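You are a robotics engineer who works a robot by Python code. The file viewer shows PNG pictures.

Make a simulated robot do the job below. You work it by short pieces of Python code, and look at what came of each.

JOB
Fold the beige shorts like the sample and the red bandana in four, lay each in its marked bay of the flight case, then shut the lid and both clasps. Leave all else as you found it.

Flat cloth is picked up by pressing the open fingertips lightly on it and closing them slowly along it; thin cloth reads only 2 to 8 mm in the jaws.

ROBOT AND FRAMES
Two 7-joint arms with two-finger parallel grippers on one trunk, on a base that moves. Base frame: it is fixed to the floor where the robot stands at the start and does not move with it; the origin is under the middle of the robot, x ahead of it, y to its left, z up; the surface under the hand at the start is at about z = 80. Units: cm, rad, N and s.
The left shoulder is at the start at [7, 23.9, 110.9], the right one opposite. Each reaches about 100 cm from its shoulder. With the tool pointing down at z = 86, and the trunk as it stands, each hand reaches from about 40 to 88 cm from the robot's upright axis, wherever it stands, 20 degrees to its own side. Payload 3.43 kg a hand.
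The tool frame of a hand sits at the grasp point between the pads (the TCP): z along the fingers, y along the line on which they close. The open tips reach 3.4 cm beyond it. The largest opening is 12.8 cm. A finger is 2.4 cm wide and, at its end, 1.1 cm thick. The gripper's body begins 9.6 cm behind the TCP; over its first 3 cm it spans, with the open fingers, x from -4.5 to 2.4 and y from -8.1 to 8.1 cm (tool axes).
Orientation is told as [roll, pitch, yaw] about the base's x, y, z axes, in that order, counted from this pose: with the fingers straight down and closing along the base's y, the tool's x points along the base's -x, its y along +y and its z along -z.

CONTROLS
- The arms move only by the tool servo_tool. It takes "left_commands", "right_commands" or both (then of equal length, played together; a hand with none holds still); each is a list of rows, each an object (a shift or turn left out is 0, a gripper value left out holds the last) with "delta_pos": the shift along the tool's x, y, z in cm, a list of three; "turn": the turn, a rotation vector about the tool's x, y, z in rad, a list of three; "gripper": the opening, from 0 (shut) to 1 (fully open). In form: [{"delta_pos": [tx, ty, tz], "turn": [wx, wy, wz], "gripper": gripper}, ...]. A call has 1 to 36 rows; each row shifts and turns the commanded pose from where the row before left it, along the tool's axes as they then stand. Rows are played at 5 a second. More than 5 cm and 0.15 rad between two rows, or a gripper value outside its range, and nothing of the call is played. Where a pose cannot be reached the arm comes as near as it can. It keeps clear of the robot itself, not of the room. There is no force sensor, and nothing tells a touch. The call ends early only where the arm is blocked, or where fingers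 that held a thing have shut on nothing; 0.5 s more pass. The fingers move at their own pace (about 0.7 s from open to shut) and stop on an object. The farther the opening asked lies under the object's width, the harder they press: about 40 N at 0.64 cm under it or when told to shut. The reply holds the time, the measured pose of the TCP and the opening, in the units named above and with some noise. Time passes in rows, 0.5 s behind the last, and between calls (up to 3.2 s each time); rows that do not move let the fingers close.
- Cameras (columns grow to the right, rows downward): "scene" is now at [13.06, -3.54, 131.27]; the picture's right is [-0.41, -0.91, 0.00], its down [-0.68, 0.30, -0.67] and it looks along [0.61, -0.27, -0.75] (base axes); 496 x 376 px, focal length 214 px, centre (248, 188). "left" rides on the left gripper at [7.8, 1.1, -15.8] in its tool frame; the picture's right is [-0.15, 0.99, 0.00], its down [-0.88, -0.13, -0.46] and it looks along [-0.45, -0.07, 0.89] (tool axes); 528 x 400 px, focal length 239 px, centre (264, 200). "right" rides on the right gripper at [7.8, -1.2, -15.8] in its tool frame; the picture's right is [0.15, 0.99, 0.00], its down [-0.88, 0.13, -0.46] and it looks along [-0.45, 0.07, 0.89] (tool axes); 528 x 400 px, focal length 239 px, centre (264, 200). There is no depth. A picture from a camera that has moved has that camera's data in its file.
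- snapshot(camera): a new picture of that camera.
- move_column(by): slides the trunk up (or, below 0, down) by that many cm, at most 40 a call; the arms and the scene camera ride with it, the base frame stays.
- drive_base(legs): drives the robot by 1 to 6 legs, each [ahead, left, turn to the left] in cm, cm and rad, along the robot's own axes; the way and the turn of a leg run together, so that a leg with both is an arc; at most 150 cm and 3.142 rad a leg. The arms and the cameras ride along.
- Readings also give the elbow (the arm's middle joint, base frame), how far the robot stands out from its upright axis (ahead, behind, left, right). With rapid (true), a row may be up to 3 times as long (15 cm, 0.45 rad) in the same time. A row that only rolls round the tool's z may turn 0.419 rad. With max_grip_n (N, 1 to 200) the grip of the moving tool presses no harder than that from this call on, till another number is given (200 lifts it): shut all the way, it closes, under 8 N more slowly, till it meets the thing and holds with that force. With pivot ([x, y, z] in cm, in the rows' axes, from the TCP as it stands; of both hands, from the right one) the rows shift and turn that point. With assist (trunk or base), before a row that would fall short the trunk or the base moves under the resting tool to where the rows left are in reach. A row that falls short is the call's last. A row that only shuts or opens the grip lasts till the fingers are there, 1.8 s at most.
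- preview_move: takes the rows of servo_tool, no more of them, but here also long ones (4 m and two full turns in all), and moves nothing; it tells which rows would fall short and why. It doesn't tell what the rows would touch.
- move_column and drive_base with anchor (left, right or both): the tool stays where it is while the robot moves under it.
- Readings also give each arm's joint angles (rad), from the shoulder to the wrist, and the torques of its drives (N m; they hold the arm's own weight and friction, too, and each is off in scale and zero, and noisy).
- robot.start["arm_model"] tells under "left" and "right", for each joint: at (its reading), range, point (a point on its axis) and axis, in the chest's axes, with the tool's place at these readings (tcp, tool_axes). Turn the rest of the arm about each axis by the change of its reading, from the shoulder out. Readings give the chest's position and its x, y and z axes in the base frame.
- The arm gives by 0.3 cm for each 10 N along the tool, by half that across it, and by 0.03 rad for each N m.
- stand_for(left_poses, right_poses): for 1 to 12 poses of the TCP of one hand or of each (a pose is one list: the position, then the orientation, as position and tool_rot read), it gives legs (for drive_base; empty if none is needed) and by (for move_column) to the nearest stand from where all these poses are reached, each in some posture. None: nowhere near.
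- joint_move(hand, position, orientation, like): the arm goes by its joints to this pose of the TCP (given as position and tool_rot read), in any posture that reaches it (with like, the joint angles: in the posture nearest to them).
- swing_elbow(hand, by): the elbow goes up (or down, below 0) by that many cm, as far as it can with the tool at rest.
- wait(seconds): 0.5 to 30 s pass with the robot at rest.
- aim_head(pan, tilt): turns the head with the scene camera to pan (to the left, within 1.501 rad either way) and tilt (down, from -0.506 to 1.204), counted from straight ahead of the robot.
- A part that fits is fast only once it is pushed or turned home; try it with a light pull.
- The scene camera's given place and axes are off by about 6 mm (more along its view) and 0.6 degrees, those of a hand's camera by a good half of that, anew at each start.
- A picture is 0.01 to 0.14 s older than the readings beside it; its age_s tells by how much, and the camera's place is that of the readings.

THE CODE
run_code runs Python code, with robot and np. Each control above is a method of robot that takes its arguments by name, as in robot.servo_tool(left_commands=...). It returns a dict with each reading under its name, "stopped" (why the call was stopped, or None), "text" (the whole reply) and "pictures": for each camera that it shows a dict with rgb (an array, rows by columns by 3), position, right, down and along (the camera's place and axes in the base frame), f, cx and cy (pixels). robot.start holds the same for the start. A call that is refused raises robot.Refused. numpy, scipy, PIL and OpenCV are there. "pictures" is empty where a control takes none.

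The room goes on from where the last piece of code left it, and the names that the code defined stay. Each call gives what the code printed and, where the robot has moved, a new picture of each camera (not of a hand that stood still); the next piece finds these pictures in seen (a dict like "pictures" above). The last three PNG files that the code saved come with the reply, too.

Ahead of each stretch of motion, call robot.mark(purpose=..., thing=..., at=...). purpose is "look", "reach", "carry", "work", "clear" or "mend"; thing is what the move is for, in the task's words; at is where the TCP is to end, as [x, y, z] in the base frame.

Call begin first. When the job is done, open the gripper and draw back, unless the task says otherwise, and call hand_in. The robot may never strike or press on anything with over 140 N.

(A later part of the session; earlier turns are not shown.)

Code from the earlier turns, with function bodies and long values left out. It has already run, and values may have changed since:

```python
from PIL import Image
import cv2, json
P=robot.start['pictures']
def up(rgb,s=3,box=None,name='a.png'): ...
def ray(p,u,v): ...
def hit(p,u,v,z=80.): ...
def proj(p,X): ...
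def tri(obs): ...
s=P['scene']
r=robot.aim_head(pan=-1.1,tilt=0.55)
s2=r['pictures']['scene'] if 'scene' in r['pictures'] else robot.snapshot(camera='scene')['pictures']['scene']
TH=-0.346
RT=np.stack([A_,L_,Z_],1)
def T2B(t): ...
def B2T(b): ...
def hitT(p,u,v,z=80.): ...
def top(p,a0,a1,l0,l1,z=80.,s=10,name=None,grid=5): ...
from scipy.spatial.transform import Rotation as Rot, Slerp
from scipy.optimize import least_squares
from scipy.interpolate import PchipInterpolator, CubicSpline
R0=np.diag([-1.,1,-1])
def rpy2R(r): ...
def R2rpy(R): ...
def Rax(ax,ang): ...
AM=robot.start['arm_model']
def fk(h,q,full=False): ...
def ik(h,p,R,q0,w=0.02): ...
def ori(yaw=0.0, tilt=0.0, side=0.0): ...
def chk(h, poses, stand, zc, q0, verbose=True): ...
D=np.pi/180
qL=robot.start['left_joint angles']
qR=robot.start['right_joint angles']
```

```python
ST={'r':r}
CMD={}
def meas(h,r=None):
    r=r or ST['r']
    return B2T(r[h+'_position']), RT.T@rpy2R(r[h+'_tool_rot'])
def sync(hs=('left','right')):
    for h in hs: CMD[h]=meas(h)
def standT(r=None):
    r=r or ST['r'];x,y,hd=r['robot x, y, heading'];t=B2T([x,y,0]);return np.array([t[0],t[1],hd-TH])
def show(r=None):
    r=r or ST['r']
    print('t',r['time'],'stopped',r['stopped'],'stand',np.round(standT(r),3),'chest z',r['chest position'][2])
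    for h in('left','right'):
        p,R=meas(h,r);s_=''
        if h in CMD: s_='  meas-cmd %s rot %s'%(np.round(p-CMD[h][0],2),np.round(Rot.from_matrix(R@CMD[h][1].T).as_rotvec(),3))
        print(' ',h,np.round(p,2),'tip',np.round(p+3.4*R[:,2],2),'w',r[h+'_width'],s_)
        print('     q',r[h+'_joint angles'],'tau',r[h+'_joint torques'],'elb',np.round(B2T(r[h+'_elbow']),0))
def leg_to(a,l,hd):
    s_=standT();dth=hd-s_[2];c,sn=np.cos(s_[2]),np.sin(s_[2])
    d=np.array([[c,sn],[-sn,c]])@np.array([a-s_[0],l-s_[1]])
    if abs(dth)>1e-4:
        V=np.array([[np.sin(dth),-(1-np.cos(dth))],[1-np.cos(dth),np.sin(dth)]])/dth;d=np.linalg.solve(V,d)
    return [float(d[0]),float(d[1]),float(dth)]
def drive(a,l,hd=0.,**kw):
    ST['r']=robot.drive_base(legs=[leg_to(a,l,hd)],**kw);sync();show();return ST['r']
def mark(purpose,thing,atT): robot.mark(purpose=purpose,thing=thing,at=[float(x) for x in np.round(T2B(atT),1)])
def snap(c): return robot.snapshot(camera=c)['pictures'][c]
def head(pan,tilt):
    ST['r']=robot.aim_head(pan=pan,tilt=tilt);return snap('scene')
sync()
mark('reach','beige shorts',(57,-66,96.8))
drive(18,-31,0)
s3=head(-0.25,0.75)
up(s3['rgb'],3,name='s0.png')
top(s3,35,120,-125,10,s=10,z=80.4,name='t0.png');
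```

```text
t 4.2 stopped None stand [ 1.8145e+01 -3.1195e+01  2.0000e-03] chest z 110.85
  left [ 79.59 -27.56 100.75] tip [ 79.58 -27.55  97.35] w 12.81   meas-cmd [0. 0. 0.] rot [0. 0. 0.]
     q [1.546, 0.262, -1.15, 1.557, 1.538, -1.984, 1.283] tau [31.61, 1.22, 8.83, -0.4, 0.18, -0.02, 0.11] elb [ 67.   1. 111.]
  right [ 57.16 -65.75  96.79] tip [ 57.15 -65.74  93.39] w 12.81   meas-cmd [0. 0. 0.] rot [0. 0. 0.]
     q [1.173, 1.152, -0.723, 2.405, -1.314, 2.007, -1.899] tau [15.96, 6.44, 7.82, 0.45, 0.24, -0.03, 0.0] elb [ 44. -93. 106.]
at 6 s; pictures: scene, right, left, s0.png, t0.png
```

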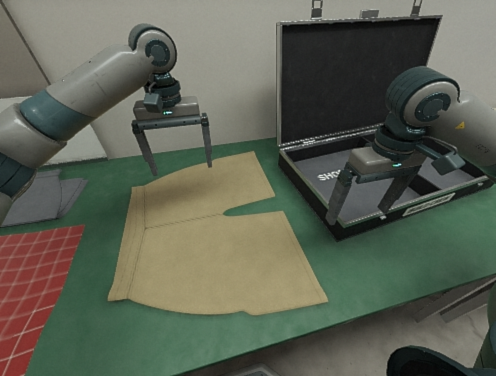

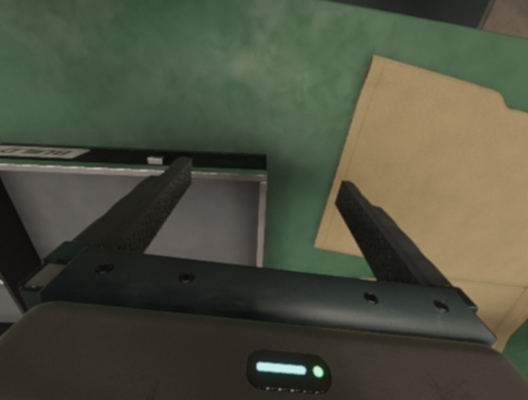

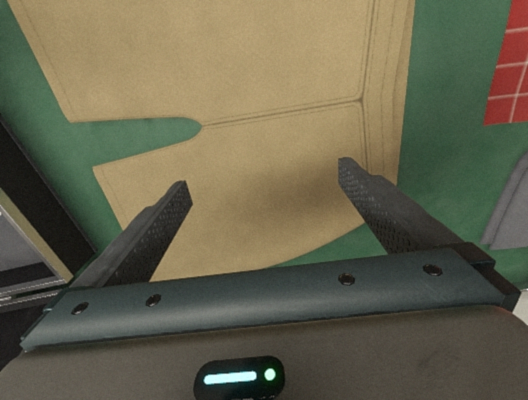

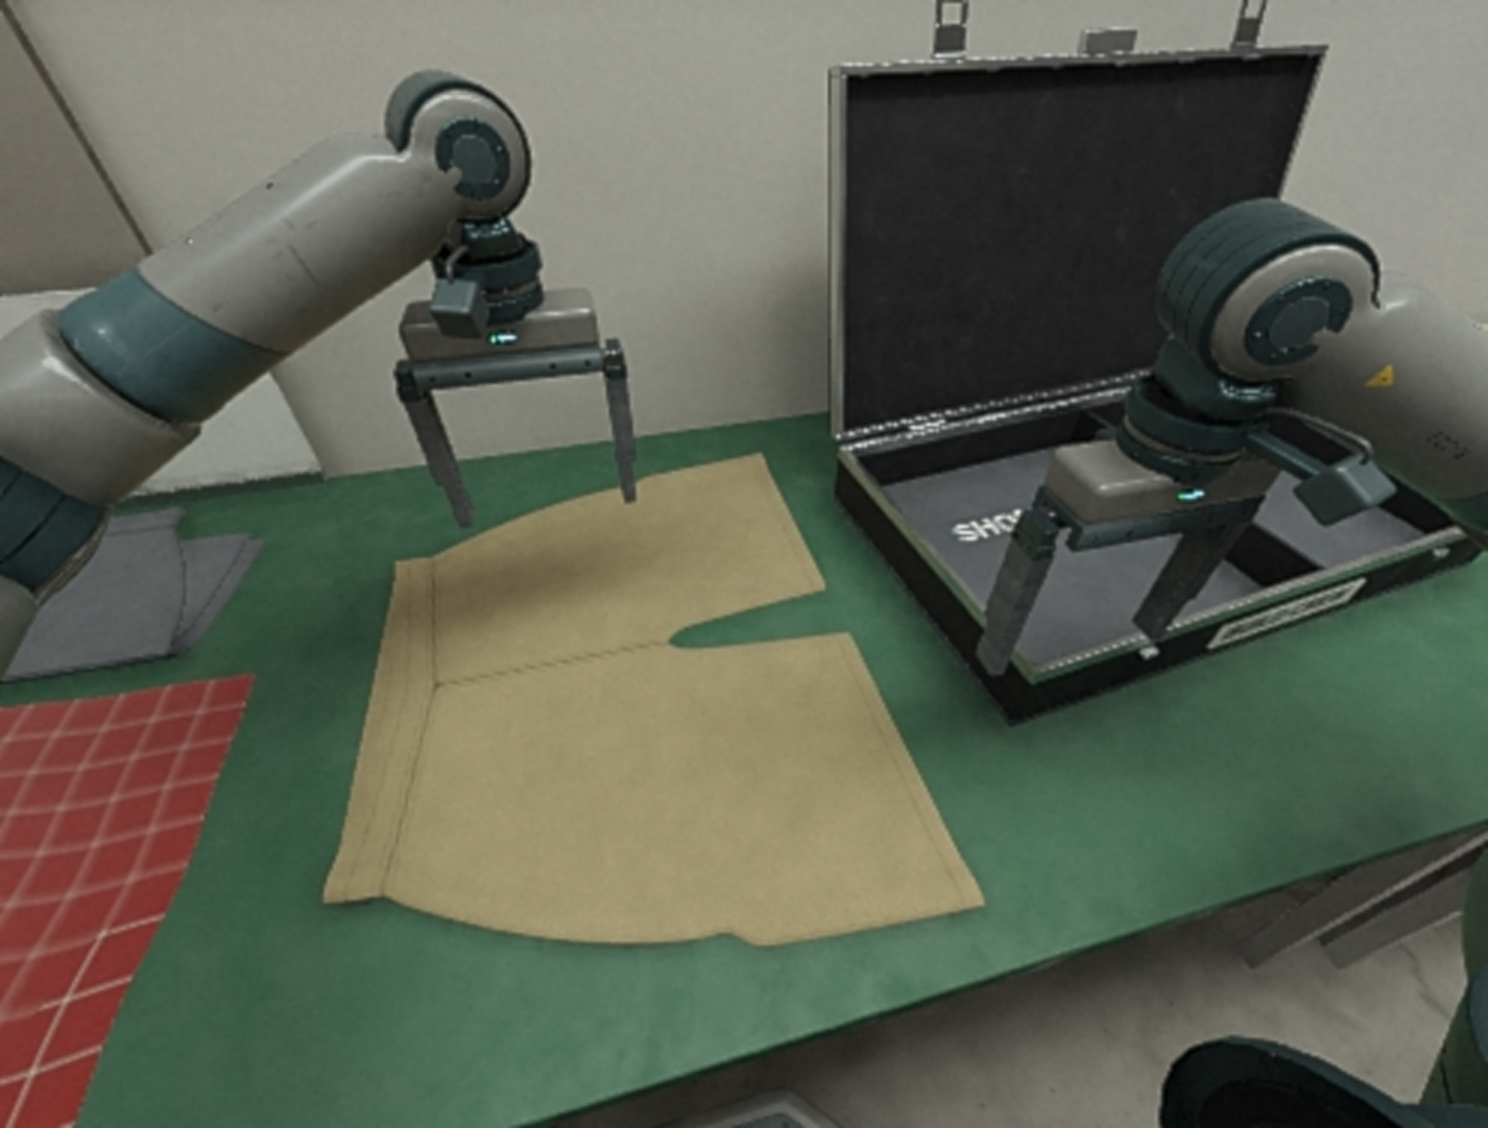

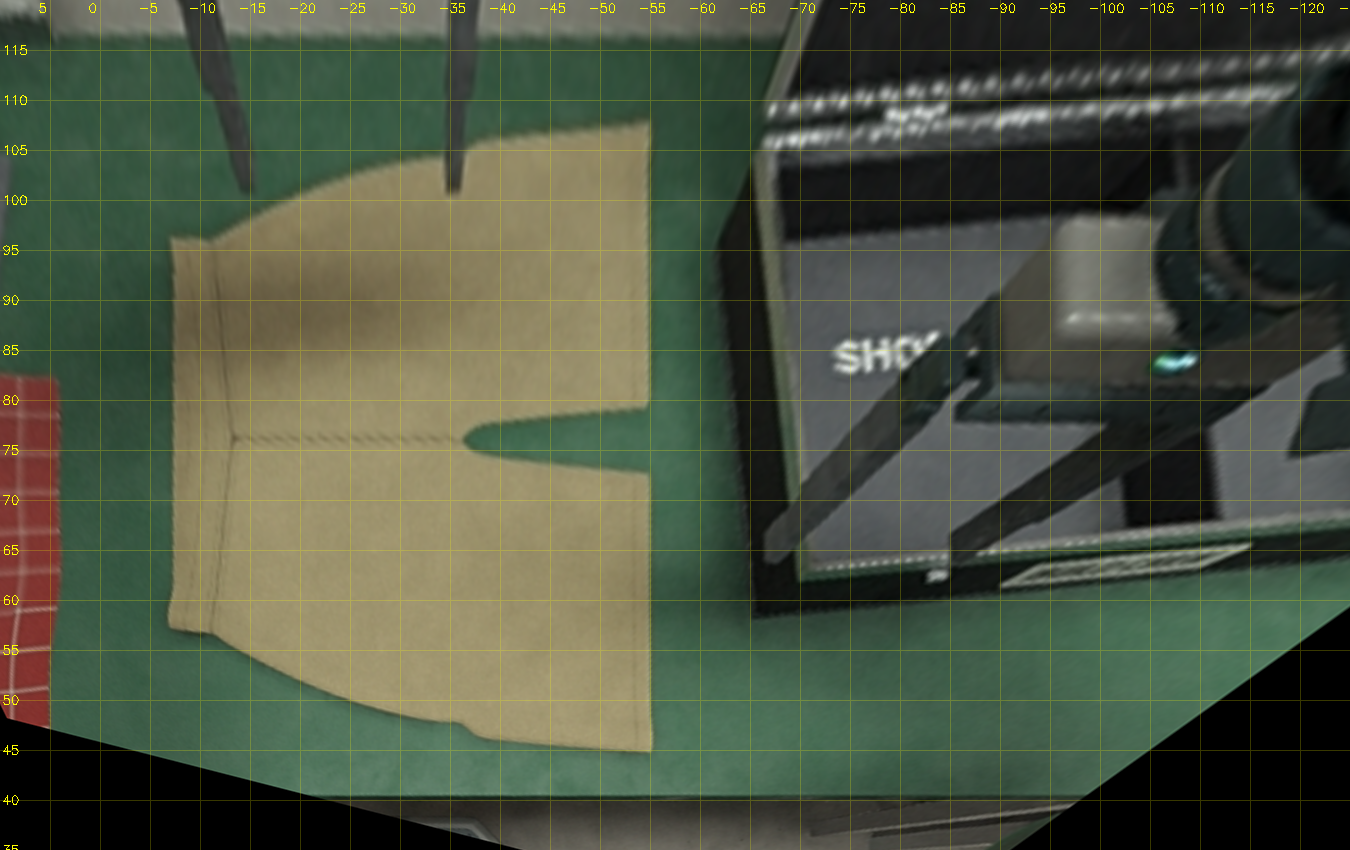

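```python
R3=seen['right'];L3=seen['left']
def triT(obs):
    X,e=tri(obs);return np.round(B2T(X),1),[list(x) for x in e]
up(s3['rgb'],8,(265,0,365,170),name='s0.png')
up(s2['rgb'],8,(185,55,345,185),name='s1.png')
up(s3['rgb'],6,(270,120,496,250),name='s2.png')
print('lidTL front',triT([(s3,845/3,70/3),(s2,603/3,242/3)]))
print('lidTL back',triT([(s3,830/3,68/3),(s2,589/3,243/3)]))
print('lidTR',triT([(s3,1327/3,46/3),(s2,845/3,222/3)]))
print('FL bottom',triT([(s3,1013/3,723/3),(R3,267,155),(s,1315/3,540/3)]))
print('FL top',triT([(s3,1030/3,683/3),(R3,267,171)]))
print('BL bottom',hitT(s3,836/3,492/3,80))
print('hem near outer',triT([(s3,984/3,905/3),(R3,373,55),(s,1310/3,646/3)]))
print('hem near inner',triT([(s3,849/3,632/3),(R3,314,247),(L3,69,122),(s,1164/3,463/3)]))
print('hem far inner',triT([(s3,825/3,588/3),(L3,93,167),(s,1132/3,431/3)]))
print('crotch',triT([(s3,670/3,641/3),(L3,202,126),(s,1004/3,452/3)]))
print('waist far',triT([(s3,396/3,561/3),(s,762/3,373/3),(s2,306/3,662/3)]))
print('hem far outer',hitT(s3,762/3,453/3,80.6))
print('band BR',triT([(s3,255/3,674/3),(L3,484,125),(s,682/3,437/3)]))
```

```text
lidTL front (array([101. , -60.4, 124.7]), [[np.float64(-0.0), np.float64(0.1)], [np.float64(0.0), np.float64(-0.1)]])
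lidTL back (array([104.7, -60.3, 124.4]), [[np.float64(-0.0), np.float64(0.4)], [np.float64(-0.0), np.float64(-0.3)]])
lidTR (array([  94.1, -106.2,  125.8]), [[np.float64(-0.5), np.float64(0.9)], [np.float64(0.1), np.float64(-0.4)]])
FL bottom (array([ 58.3, -65.3,  80.4]), [[np.float64(-1.4), np.float64(0.3)], [np.float64(-1.8), np.float64(-3.1)], [np.float64(0.1), np.float64(-1.2)]])
FL top (array([ 58.4, -65.1,  86.9]), [[np.float64(-0.6), np.float64(-0.8)], [np.float64(-0.3), np.float64(-2.2)]])
BL bottom [ 96.3 -62.4  80. ]
hem near outer (array([ 44.7, -54.9,  80.5]), [[np.float64(-0.4), np.float64(-0.1)], [np.float64(-0.8), np.float64(-4.3)], [np.float64(-1.2), np.float64(-1.1)]])
hem near inner (array([ 72.7, -55.1,  80.3]), [[np.float64(0.1), np.float64(-0.5)], [np.float64(-2.1), np.float64(-2.9)], [np.float64(-0.2), np.float64(-3.3)], [np.float64(-1.2), np.float64(-1.8)]])
hem far inner (array([ 80.3, -55.6,  79.1]), [[np.float64(1.0), np.float64(0.1)], [np.float64(1.9), np.float64(-1.2)], [np.float64(-0.3), np.float64(-0.8)]])
crotch (array([ 76.6, -36.6,  79.4]), [[np.float64(0.3), np.float64(0.4)], [np.float64(-0.9), np.float64(-0.2)], [np.float64(-0.6), np.float64(-0.4)]])
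waist far (array([95.7, -7.4, 80.4]), [[np.float64(0.3), np.float64(0.5)], [np.float64(-0.1), np.float64(-0.6)], [np.float64(-0.0), np.float64(0.2)]])
hem far outer [107.  -55.   80.6]
band BR (array([82.2,  4.5, 80. ]), [[np.float64(-0.6), np.float64(0.3)], [np.float64(-4.1), np.float64(-1.1)], [np.float64(-0.6), np.float64(-1.1)]])
at 6 s; pictures: s0.png, s1.png, s2.png
```

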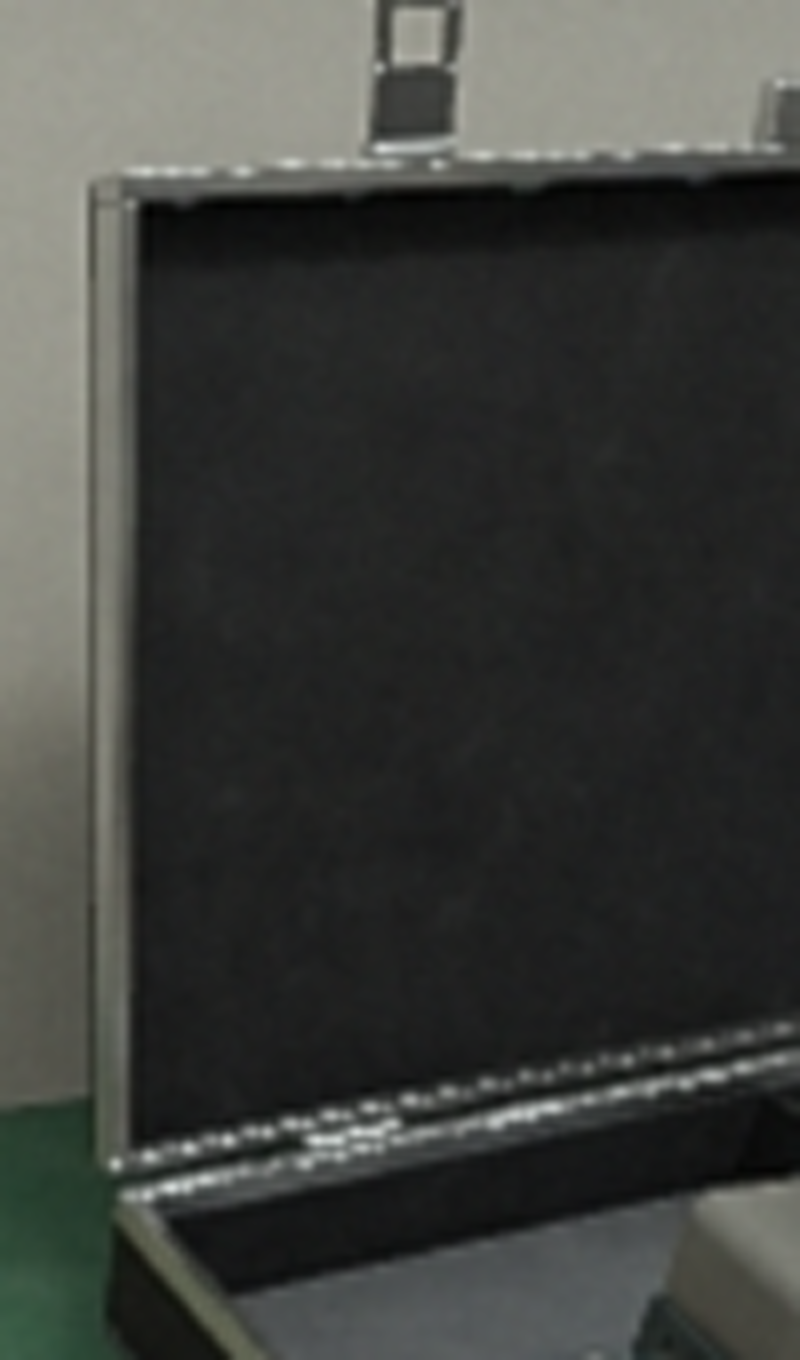

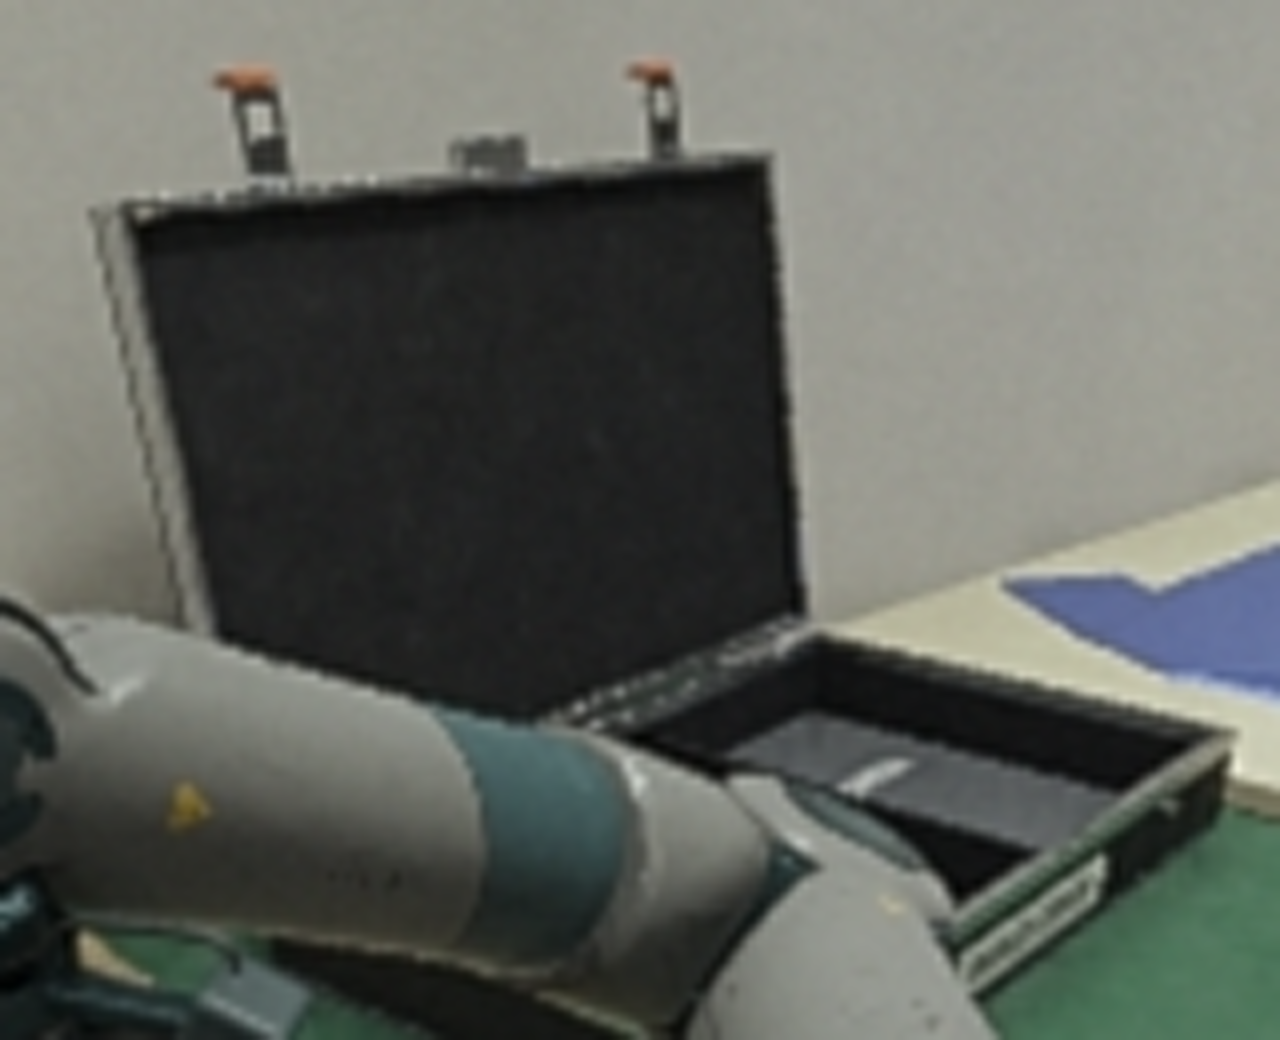

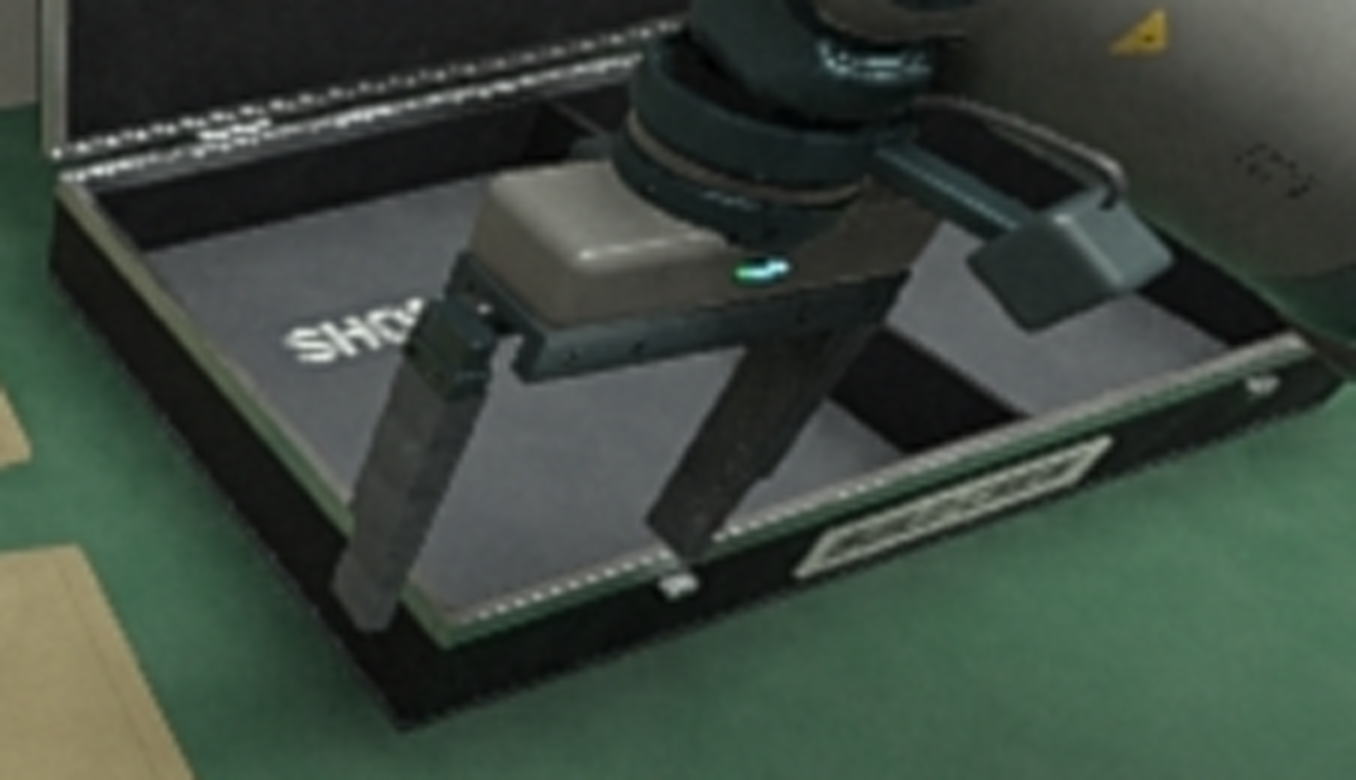

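```python
GR={'left':1.0,'right':1.0}
def W(p,R=None,w=None,tip=False):
    # waypoint: position (table axes), orientation, opening in cm
    p=np.array(p,float)
    if tip: p=p-3.4*R[:,2]
    return (p,R,w)
def sample(h,wps,n,ts=None,ease=True,lin=False):
    ps=[CMD[h][0]];Rs=[CMD[h][1]];gs=[GR[h]]
    for p,R,w in wps:
        ps.append(p);Rs.append(Rs[-1] if R is None else R);gs.append(gs[-1] if w is None else min(1,w/12.8))
    ps=np.array(ps)
    if ts is None:
        d=[max(np.linalg.norm(ps[i+1]-ps[i]),25*Rot.from_matrix(Rs[i+1]@Rs[i].T).magnitude(),1e-3) for i in range(len(wps))]
        ts=np.r_[0,np.cumsum(d)]
    else: ts=np.r_[0,ts]
    ts=np.array(ts,float)/ts[-1]
    u=np.arange(1,n+1)/n
    if ease:
        e=0.22;v=1/(1-e)
        u=np.where(u<e,v*u*u/(2*e),np.where(u>1-e,1-v*(1-u)**2/(2*e),v*(u-e/2)))
    u=np.clip(u,0,1)
    if lin or len(ps)==2: Pp=np.stack([np.interp(u,ts,ps[:,k]) for k in range(3)],1)
    else: Pp=PchipInterpolator(ts,ps)(u)
    RR=Slerp(ts,Rot.from_matrix(np.array(Rs)))(u).as_matrix()
    return [(Pp[i],RR[i],float(np.interp(u[i],ts,gs))) for i in range(n)]
def torows(h,tr,start=None):
    p0,R_0=start or CMD[h];rows=[]
    for p,R,g in tr:
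        rows.append({'delta_pos':[float(x) for x in R_0.T@(p-p0)],'turn':[float(x) for x in Rot.from_matrix(R_0.T@R).as_rotvec()],'gripper':float(np.clip(g,0,1))})
        p0,R_0=p,R
    return rows
def play(trs,preview=False,quiet=False,**kw):
    n=len(next(iter(trs.values())))
    allrows={h:torows(h,tr) for h,tr in trs.items()}
    mx=max(np.linalg.norm(r_['delta_pos']) for rr in allrows.values() for r_ in rr);mr=max(np.linalg.norm(r_['turn']) for rr in allrows.values() for r_ in rr)
    if not quiet: print('rows',n,'max step %.2f turn %.3f'%(mx,mr))
    if preview:
        r_=robot.preview_move(**{h+'_commands':rr for h,rr in allrows.items()});print(r_['text']);return r_
    for i in range(0,n,36):
        r_=robot.servo_tool(**{h+'_commands':rr[i:i+36] for h,rr in allrows.items()},**kw);ST['r']=r_
        for h,tr in trs.items():
            k=min(n,i+36)-1;CMD[h]=(tr[k][0],tr[k][1]);GR[h]=tr[k][2]
        if r_['stopped']:
            print('STOPPED',r_['stopped']);print(r_['text']);sync(trs.keys());break
    if not quiet: show()
    return r_
def go(L=None,R=None,n=10,ts=None,ease=True,lin=False,**kw):
    trs={}
    if L is not None: trs['left']=sample('left',L,n,ts,ease,lin)
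    if R is not None: trs['right']=sample('right',R,n,ts,ease,lin)
    return play(trs,**kw)
sync()
oL=ori(0,0);oR=ori(0,16*D)
Lw=[W((89,-15,93),oL,8,tip=True),W((94,-11.1,84.5),oL,5.5,tip=True)]
Rw=[W((85,-52.5,92.5),ori(0,11*D),8,tip=True),W((104.3,-51.0,84.5),oR,5.5,tip=True)]
pv=go(Lw,Rw,n=16,ts=[0.62,1],preview=True)
```

```text
rows 16 max step 4.43 turn 0.025
every row is in reach
at 6 s; pictures: scene
```

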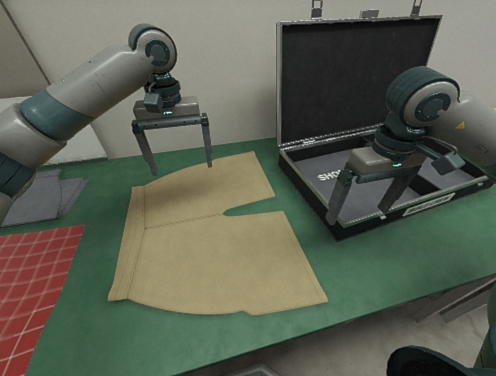

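```python
mark('reach','beige shorts',Lw[-1][0])
r=go(Lw,Rw,n=16,ts=[0.62,1])
```

```text
rows 16 max step 4.43 turn 0.025
t 10.5 stopped None stand [ 1.8154e+01 -3.1192e+01  2.0000e-03] chest z 110.9
  left [ 93.91 -11.05  88.  ] tip [ 93.9  -11.06  84.6 ] w 5.46   meas-cmd [-0.09  0.05  0.1 ] rot [-0.004  0.004 -0.001]
     q [1.534, 0.426, -1.459, 1.121, 1.499, -1.641, 0.689] tau [34.07, 0.87, 8.39, -0.7, 0.13, -0.04, 0.07] elb [ 65.   8. 110.]
  right [103.24 -50.97  87.91] tip [104.18 -50.98  84.64] w 5.49   meas-cmd [-0.12  0.03  0.14] rot [-0.004  0.     0.001]
     q [1.506, 0.36, -1.408, 0.953, -1.862, 1.415, -2.548] tau [34.01, 1.27, 8.82, 2.97, -0.04, -0.27, 0.03] elb [ 66. -67. 109.]
at 11 s; pictures: scene, right, left
```

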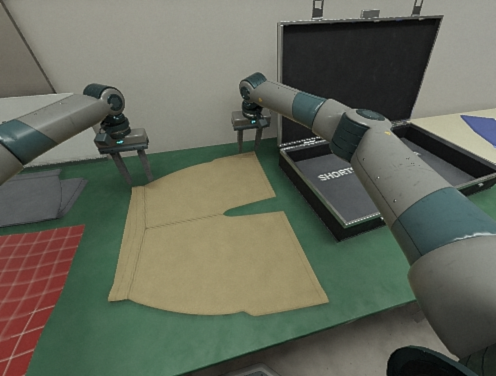

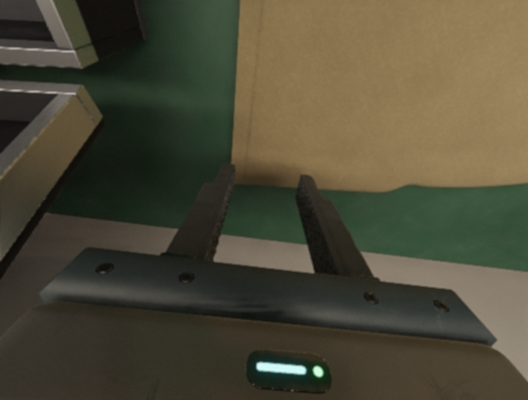

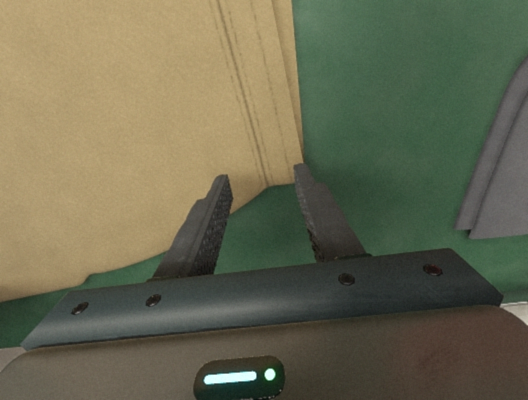

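```python
def tips(h,r=None):
    r=r or ST['r'];p,R=meas(h,r);w=r[h+'_width']/2
    return np.array([p+R@np.array([x,sy*(w+t),3.4]) for sy in(1,-1) for x,t in((1.2,0),(-1.2,0),(-1.2,1.1),(1.2,1.1))])
def ov(p,ptsT,s=4,box=None,name='a.png',col=(0,255,255),lines=None):
    rgb=p['rgb'];x0=y0=0
    if box: x0,y0,x1,y1=box;rgb=rgb[y0:y1,x0:x1]
    im=cv2.resize(np.ascontiguousarray(rgb),None,fx=s,fy=s,interpolation=cv2.INTER_CUBIC)
    f=lambda X:[(int((u-x0)*s),int((v-y0)*s)) for u,v in proj(p,T2B(np.array(X,float)))]
    if ptsT is not None and len(ptsT):
        for c in f(ptsT): cv2.circle(im,c,2,col,-1)
    for ln in (lines or []):
        cs=f(ln)
        for i in range(len(cs)-1): cv2.line(im,cs[i],cs[i+1],col,1)
    Image.fromarray(im).save(name)
L4=seen['left'];R4=seen['right'];s4=seen['scene']
ov(L4,tips('left'),7,(190,120,350,240),'s0.png')
ov(R4,tips('right'),7,(190,120,350,240),'s1.png')
a=top(L4,85,102,-20,-2,z=80.8,s=35,grid=1);b=top(R4,95,112,-62,-44,z=80.6,s=35,grid=1)
Image.fromarray(np.hstack([a,b])).save('t0.png')
```

```text
at 11 s; pictures: s0.png, s1.png, t0.png
```

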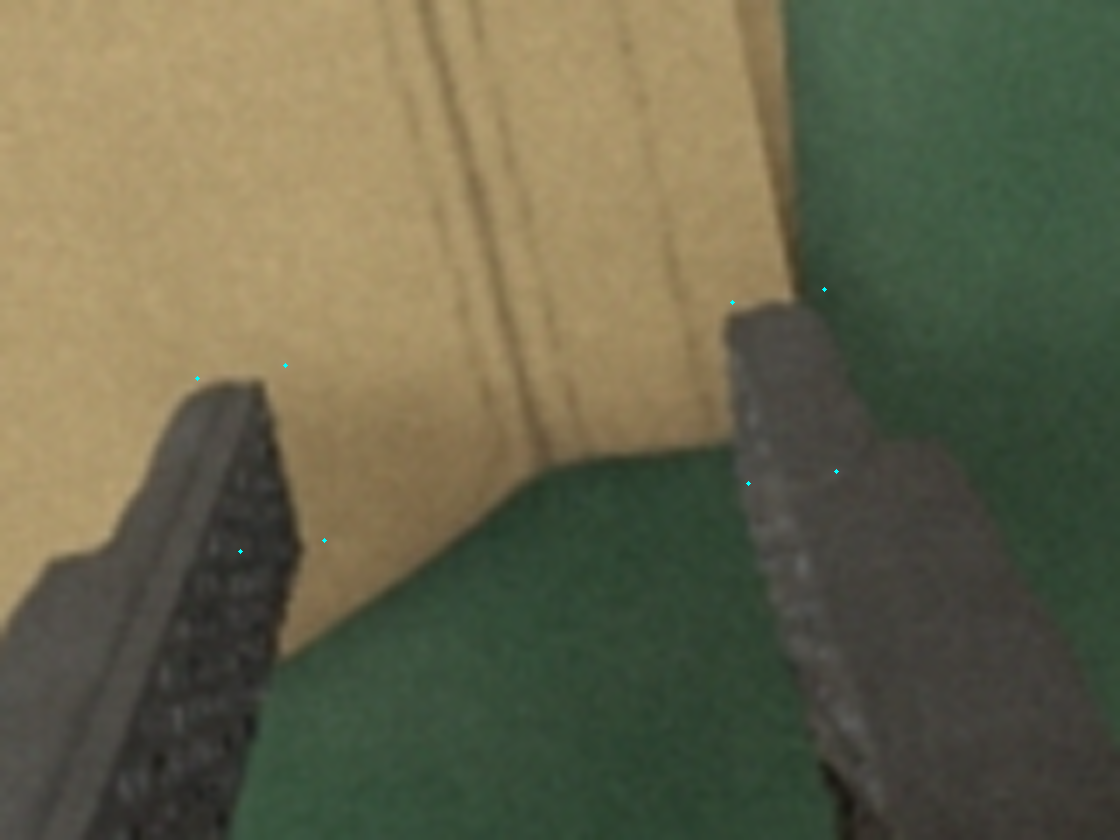

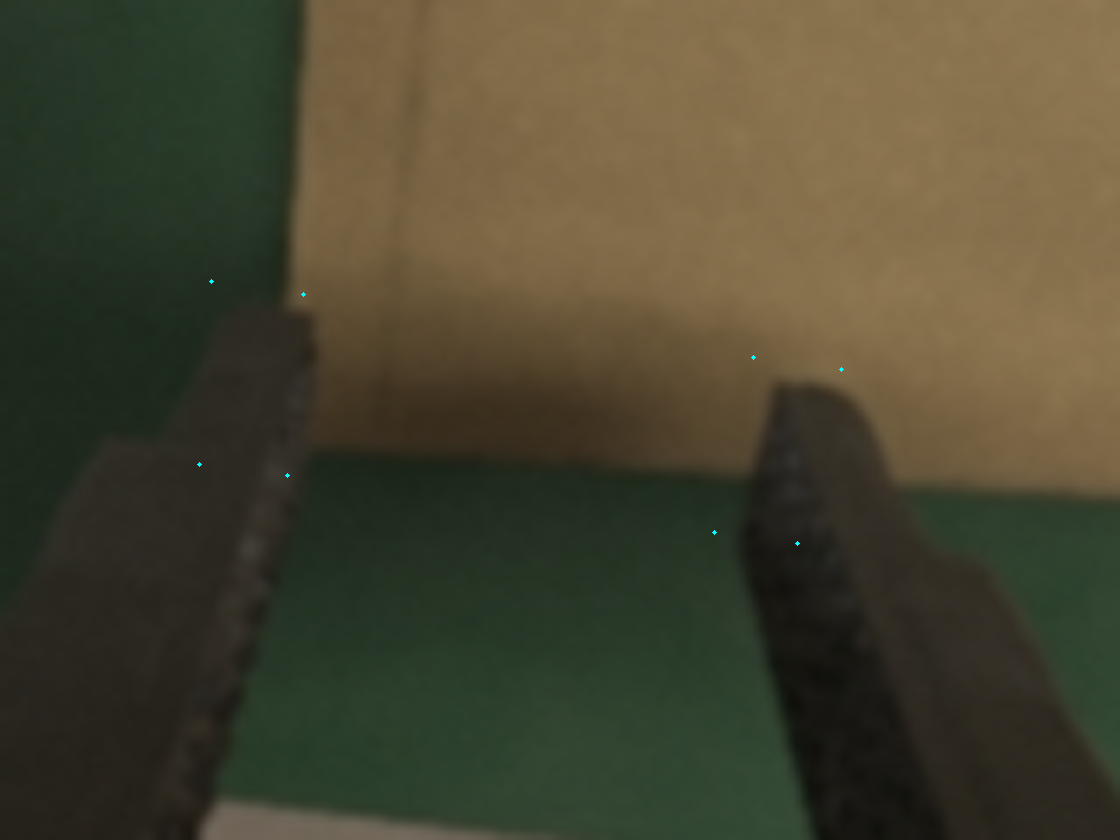

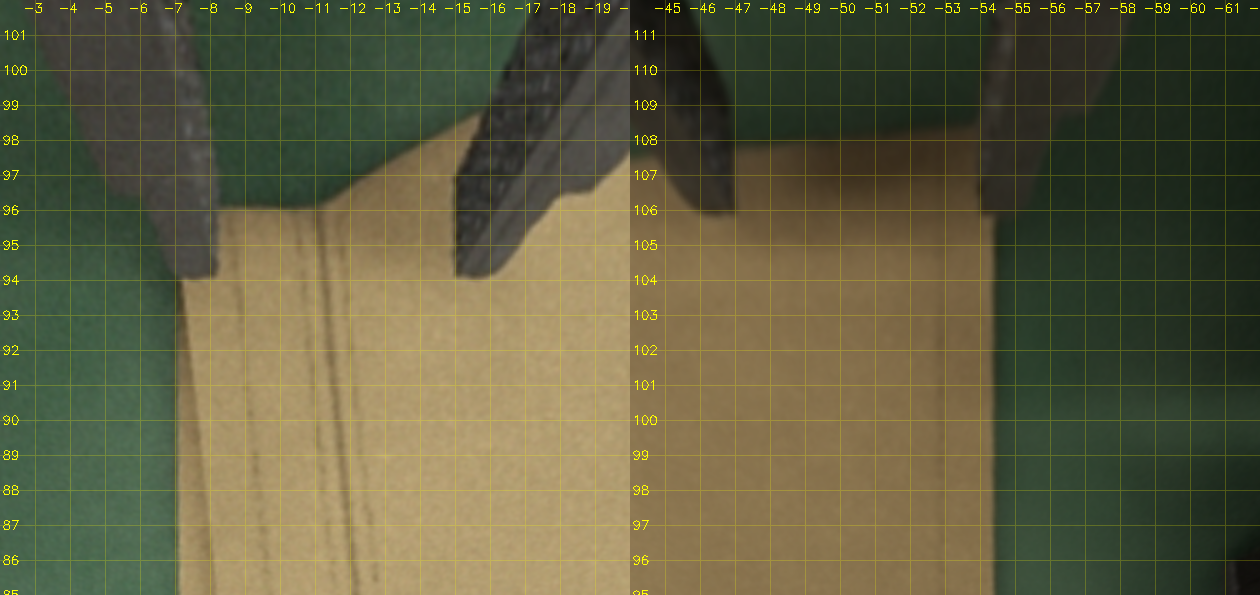

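```python
def fix(p,h):
    q=dict(p)
    if h=='left': q['cx']=261.7;q['cy']=201.8
    if h=='right': q['cx']=266.8;q['cy']=202.8
    return q
def jac(h,q):
    P0,R_0=fk(h,q);J=np.zeros((6,7))
    for i in range(7):
        d=np.array(q,float);d[i]+=1e-4;P1,R1=fk(h,d)
        J[:3,i]=(P1-P0)/1e-4/100;J[3:,i]=Rot.from_matrix(R1@R_0.T).as_rotvec()/1e-4
    return J
def force(h,r1,r0):
    J=jac(h,r1[h+'_joint angles']);dt=np.array(r1[h+'_joint torques'])-np.array(r0[h+'_joint torques'])
    F=np.linalg.lstsq(J[:3].T,-dt,rcond=None)[0]
    return np.round(Rax([0,0,1],standT(r1)[2])@F,1)
rfree=ST['r']
Lw=[W((94.3,-10.9,80.15),oL,tip=True)];Rw=[W((105.7,-50.85,80.15+0.33),oR,tip=True)]
mark('reach','beige shorts',Lw[-1][0])
r=go(Lw,Rw,n=6)
print(force('left',r,rfree),force('right',r,rfree))
```

```text
rows 6 max step 0.93 turn 0.000
t 12.1 stopped None stand [ 1.8154e+01 -3.1192e+01  2.0000e-03] chest z 111.0
  left [ 94.17 -10.84  83.78] tip [ 94.15 -10.84  80.38] w 5.43   meas-cmd [-0.13  0.06  0.23] rot [-0.002  0.004  0.   ]
     q [1.485, 0.422, -1.487, 1.101, 1.48, -1.576, 0.674] tau [32.01, 0.73, 7.54, -1.05, -0.07, 0.13, 0.05] elb [ 65.   8. 108.]
  right [104.59 -50.87  83.97] tip [105.52 -50.89  80.7 ] w 5.49   meas-cmd [-0.17 -0.02  0.22] rot [-0.004  0.002 -0.001]
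     q [1.463, 0.311, -1.421, 0.84, -1.873, 1.346, -2.604] tau [32.95, 0.72, 7.52, 2.68, -0.11, -0.52, -0.06] elb [ 67. -65. 107.]
[-1.3  0.2  3.5] [-2.1 -0.5  2.4]
at 12 s; pictures: scene, right, left
```

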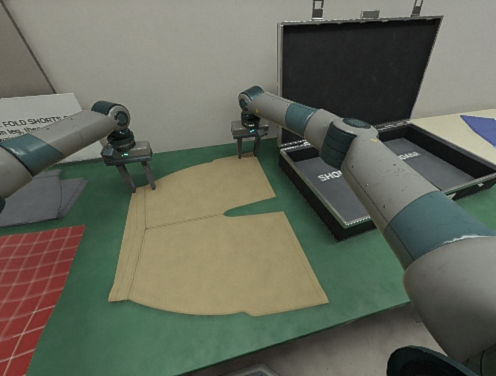

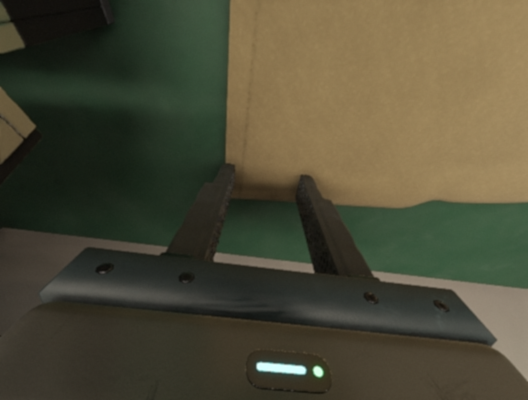

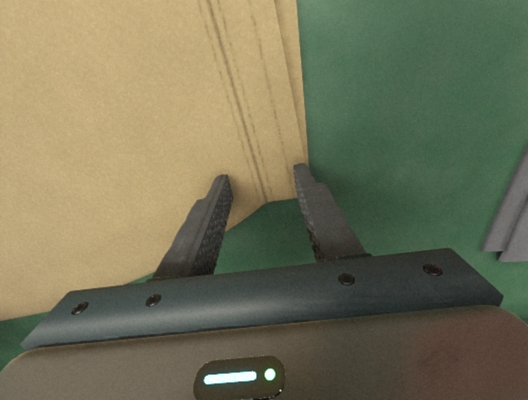

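```python
def rel(h,d,w=None,R=None): return W(CMD[h][0]+np.array(d,float),CMD[h][1] if R is None else R,w)
r1=r
r=go([rel('left',(0,0,-0.3))],[rel('right',(0,0,-0.3))],n=2)
print(force('left',r,rfree),force('right',r,rfree))
```

```text
rows 2 max step 0.15 turn 0.000
t 13.0 stopped None stand [ 1.8145e+01 -3.1195e+01  2.0000e-03] chest z 111.01
  left [ 94.16 -10.85  83.7 ] tip [ 94.15 -10.85  80.3 ] w 5.43   meas-cmd [-0.14  0.05  0.45] rot [0.    0.002 0.   ]
     q [1.484, 0.419, -1.487, 1.096, 1.477, -1.574, 0.672] tau [28.37, 0.77, 5.58, -1.24, 0.06, 0.04, 0.04] elb [ 65.   8. 108.]
  right [104.6  -50.86  83.86] tip [105.53 -50.88  80.59] w 5.49   meas-cmd [-0.17 -0.01  0.41] rot [-0.005  0.     0.001]
     q [1.461, 0.305, -1.421, 0.831, -1.873, 1.342, -2.609] tau [30.67, -0.05, 6.89, 2.61, 0.14, -0.37, -0.06] elb [ 67. -65. 107.]
[-0.9  0.1  8.7] [-2.2 -1.3  5.4]
at 13 s; pictures: scene
```

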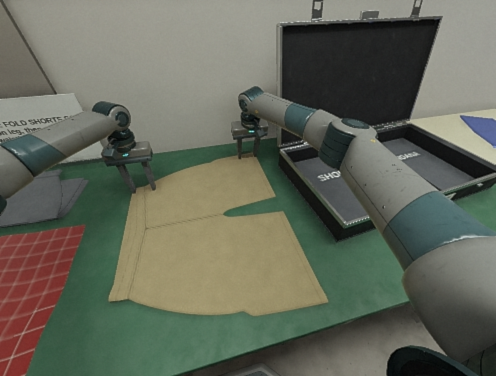

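```python
mark('work','beige shorts',CMD['left'][0]+np.array([0,-2.3,0]))
r=go([rel('left',(0,-2.3,0),w=0)],[rel('right',(0,2.3,0),w=0)],n=9,ease=False)
print(force('left',r,rfree),force('right',r,rfree))
def both(box=(150,90,380,270),s=4):
    ims=[]
    for h in('left','right'):
        x0,y0,x1,y1=box;ims.append(cv2.resize(np.ascontiguousarray(snap(h)['rgb'][y0:y1,x0:x1]),None,fx=s,fy=s,interpolation=cv2.INTER_CUBIC))
    Image.fromarray(np.hstack(ims)).save('hands.png')
both()
```

```text
rows 9 max step 0.26 turn 0.000
t 15.4 stopped None stand [ 1.8154e+01 -3.1192e+01  2.0000e-03] chest z 111.0
  left [ 94.21 -13.04  83.71] tip [ 94.2  -13.04  80.31] w 0.99   meas-cmd [-0.09  0.16  0.46] rot [-0.     0.002  0.002]
     q [1.482, 0.38, -1.484, 1.082, 1.47, -1.58, 0.698] tau [28.76, -1.2, 5.69, 0.16, 0.52, 0.64, 0.08] elb [ 66.   6. 108.]
  right [104.6  -48.6   83.86] tip [105.55 -48.62  80.6 ] w 0.87   meas-cmd [-0.16 -0.05  0.41] rot [-0.007 -0.004 -0.002]
     q [1.463, 0.271, -1.428, 0.822, -1.88, 1.342, -2.581] tau [30.33, -0.85, 7.02, 3.26, 0.4, -0.4, 0.04] elb [ 67. -63. 107.]
[-0.3  3.   8.3] [-1.3 -2.4  5.5]
at 15 s; pictures: scene, right, left, hands.png
```

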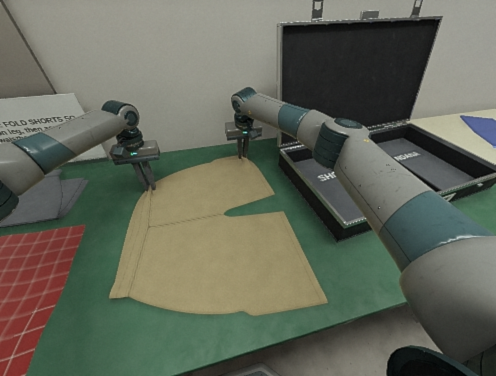

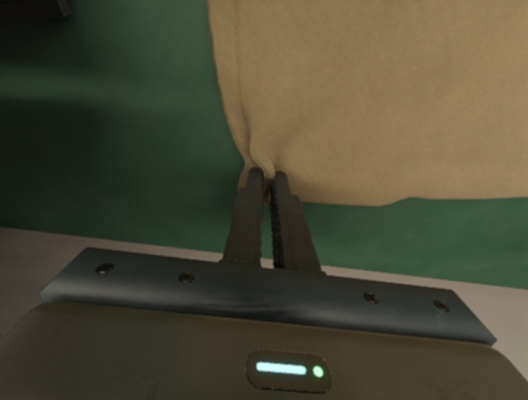

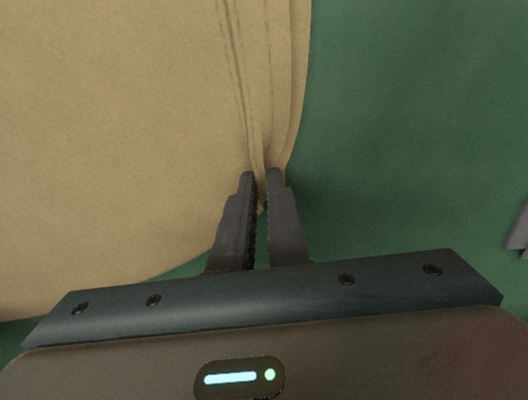

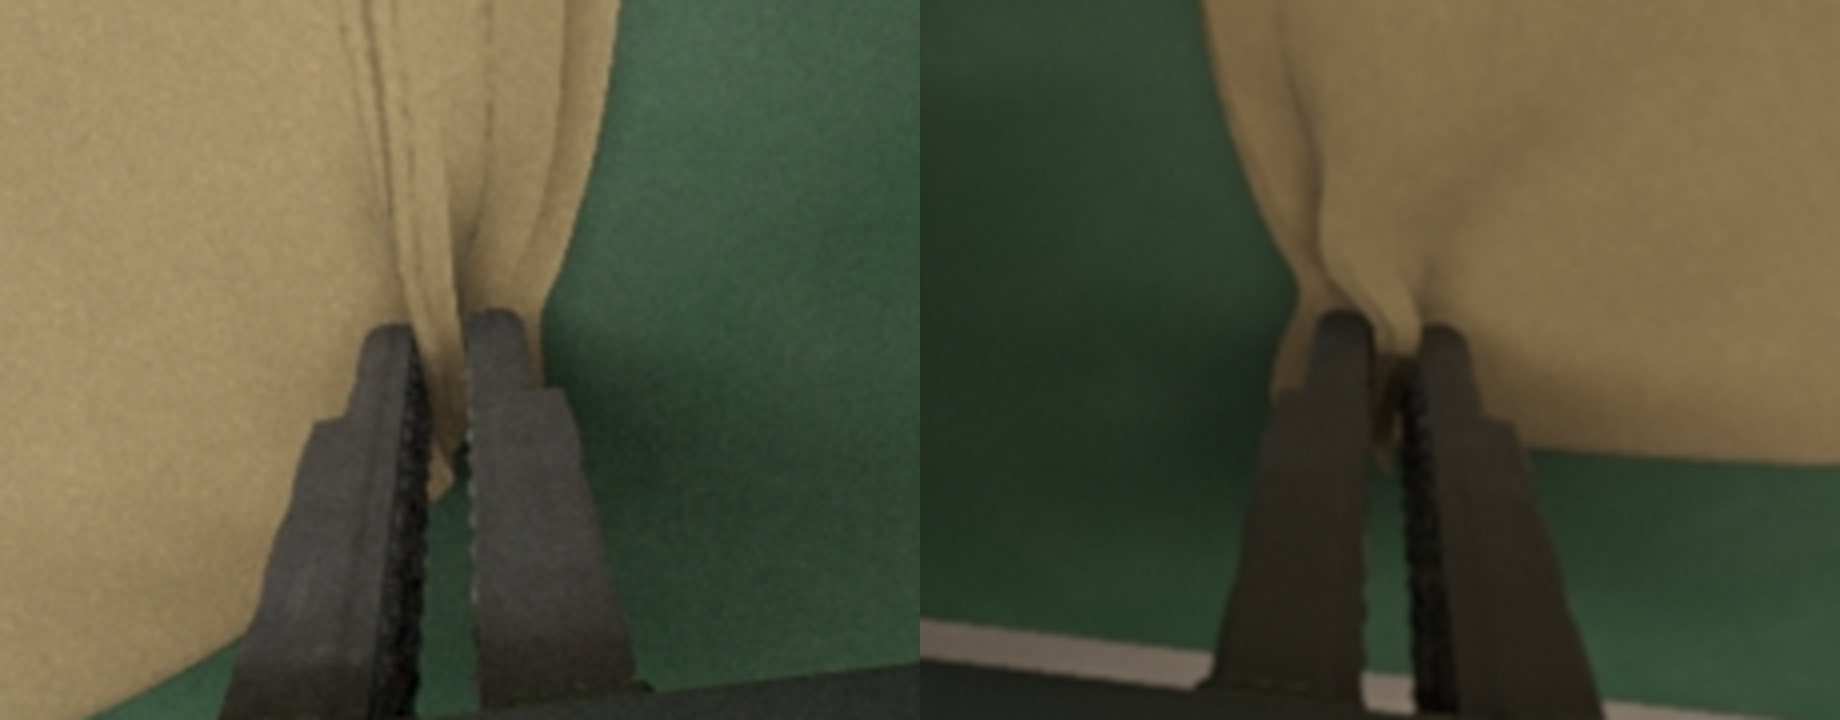

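```python
def arc(h,c,rad0,rad1,th0,th1,l,t0,t1,k=4,z0=80.4):
    out=[]
    for i in range(1,k+1):
        u=i/k;th=(th0+(th1-th0)*u)*D;rr=rad0+(rad1-rad0)*u
        out.append(W((c+rr*np.cos(th),l,z0+rr*np.sin(th)),ori(0,(t0+(t1-t0)*u)*D),tip=True))
    return out
Lw=arc('left',76.2,17.8,16.8,0,53,-13.1,0,15);Rw=arc('right',76.2,29.0,27.3,0,65,-48.7,16,26)
mark('work','beige shorts',Lw[-1][0])
r=go(Lw,Rw,n=14,ts=[1,2,3,4])
both()
up(snap('scene')['rgb'],4,(60,30,360,330),name='s0.png')
```

```text
rows 14 max step 3.05 turn 0.024
t 18.9 stopped None stand [ 1.8154e+01 -3.1192e+01  2.0000e-03] chest z 110.85
  left [ 85.35 -13.05  97.24] tip [ 86.22 -13.06  93.95] w 0.99   meas-cmd [-0.08  0.05  0.14] rot [-0.004  0.005  0.003]
     q [1.66, 0.623, -1.443, 1.735, 1.44, -1.616, 1.101] tau [29.94, -0.36, 9.32, -2.6, -0.09, 0.18, 0.1] elb [ 61.  15. 115.]
  right [ 86.11 -48.67 108.33] tip [ 87.59 -48.68 105.27] w 0.87   meas-cmd [-0.14  0.03  0.13] rot [-0.002  0.004 -0.002]
     q [1.759, 0.621, -1.318, 1.773, -1.766, 1.709, -2.03] tau [27.35, -0.83, 10.64, 0.0, -0.44, -0.25, -0.03] elb [ 61. -77. 119.]
at 20 s; pictures: scene, right, left, hands.png, s0.png
```

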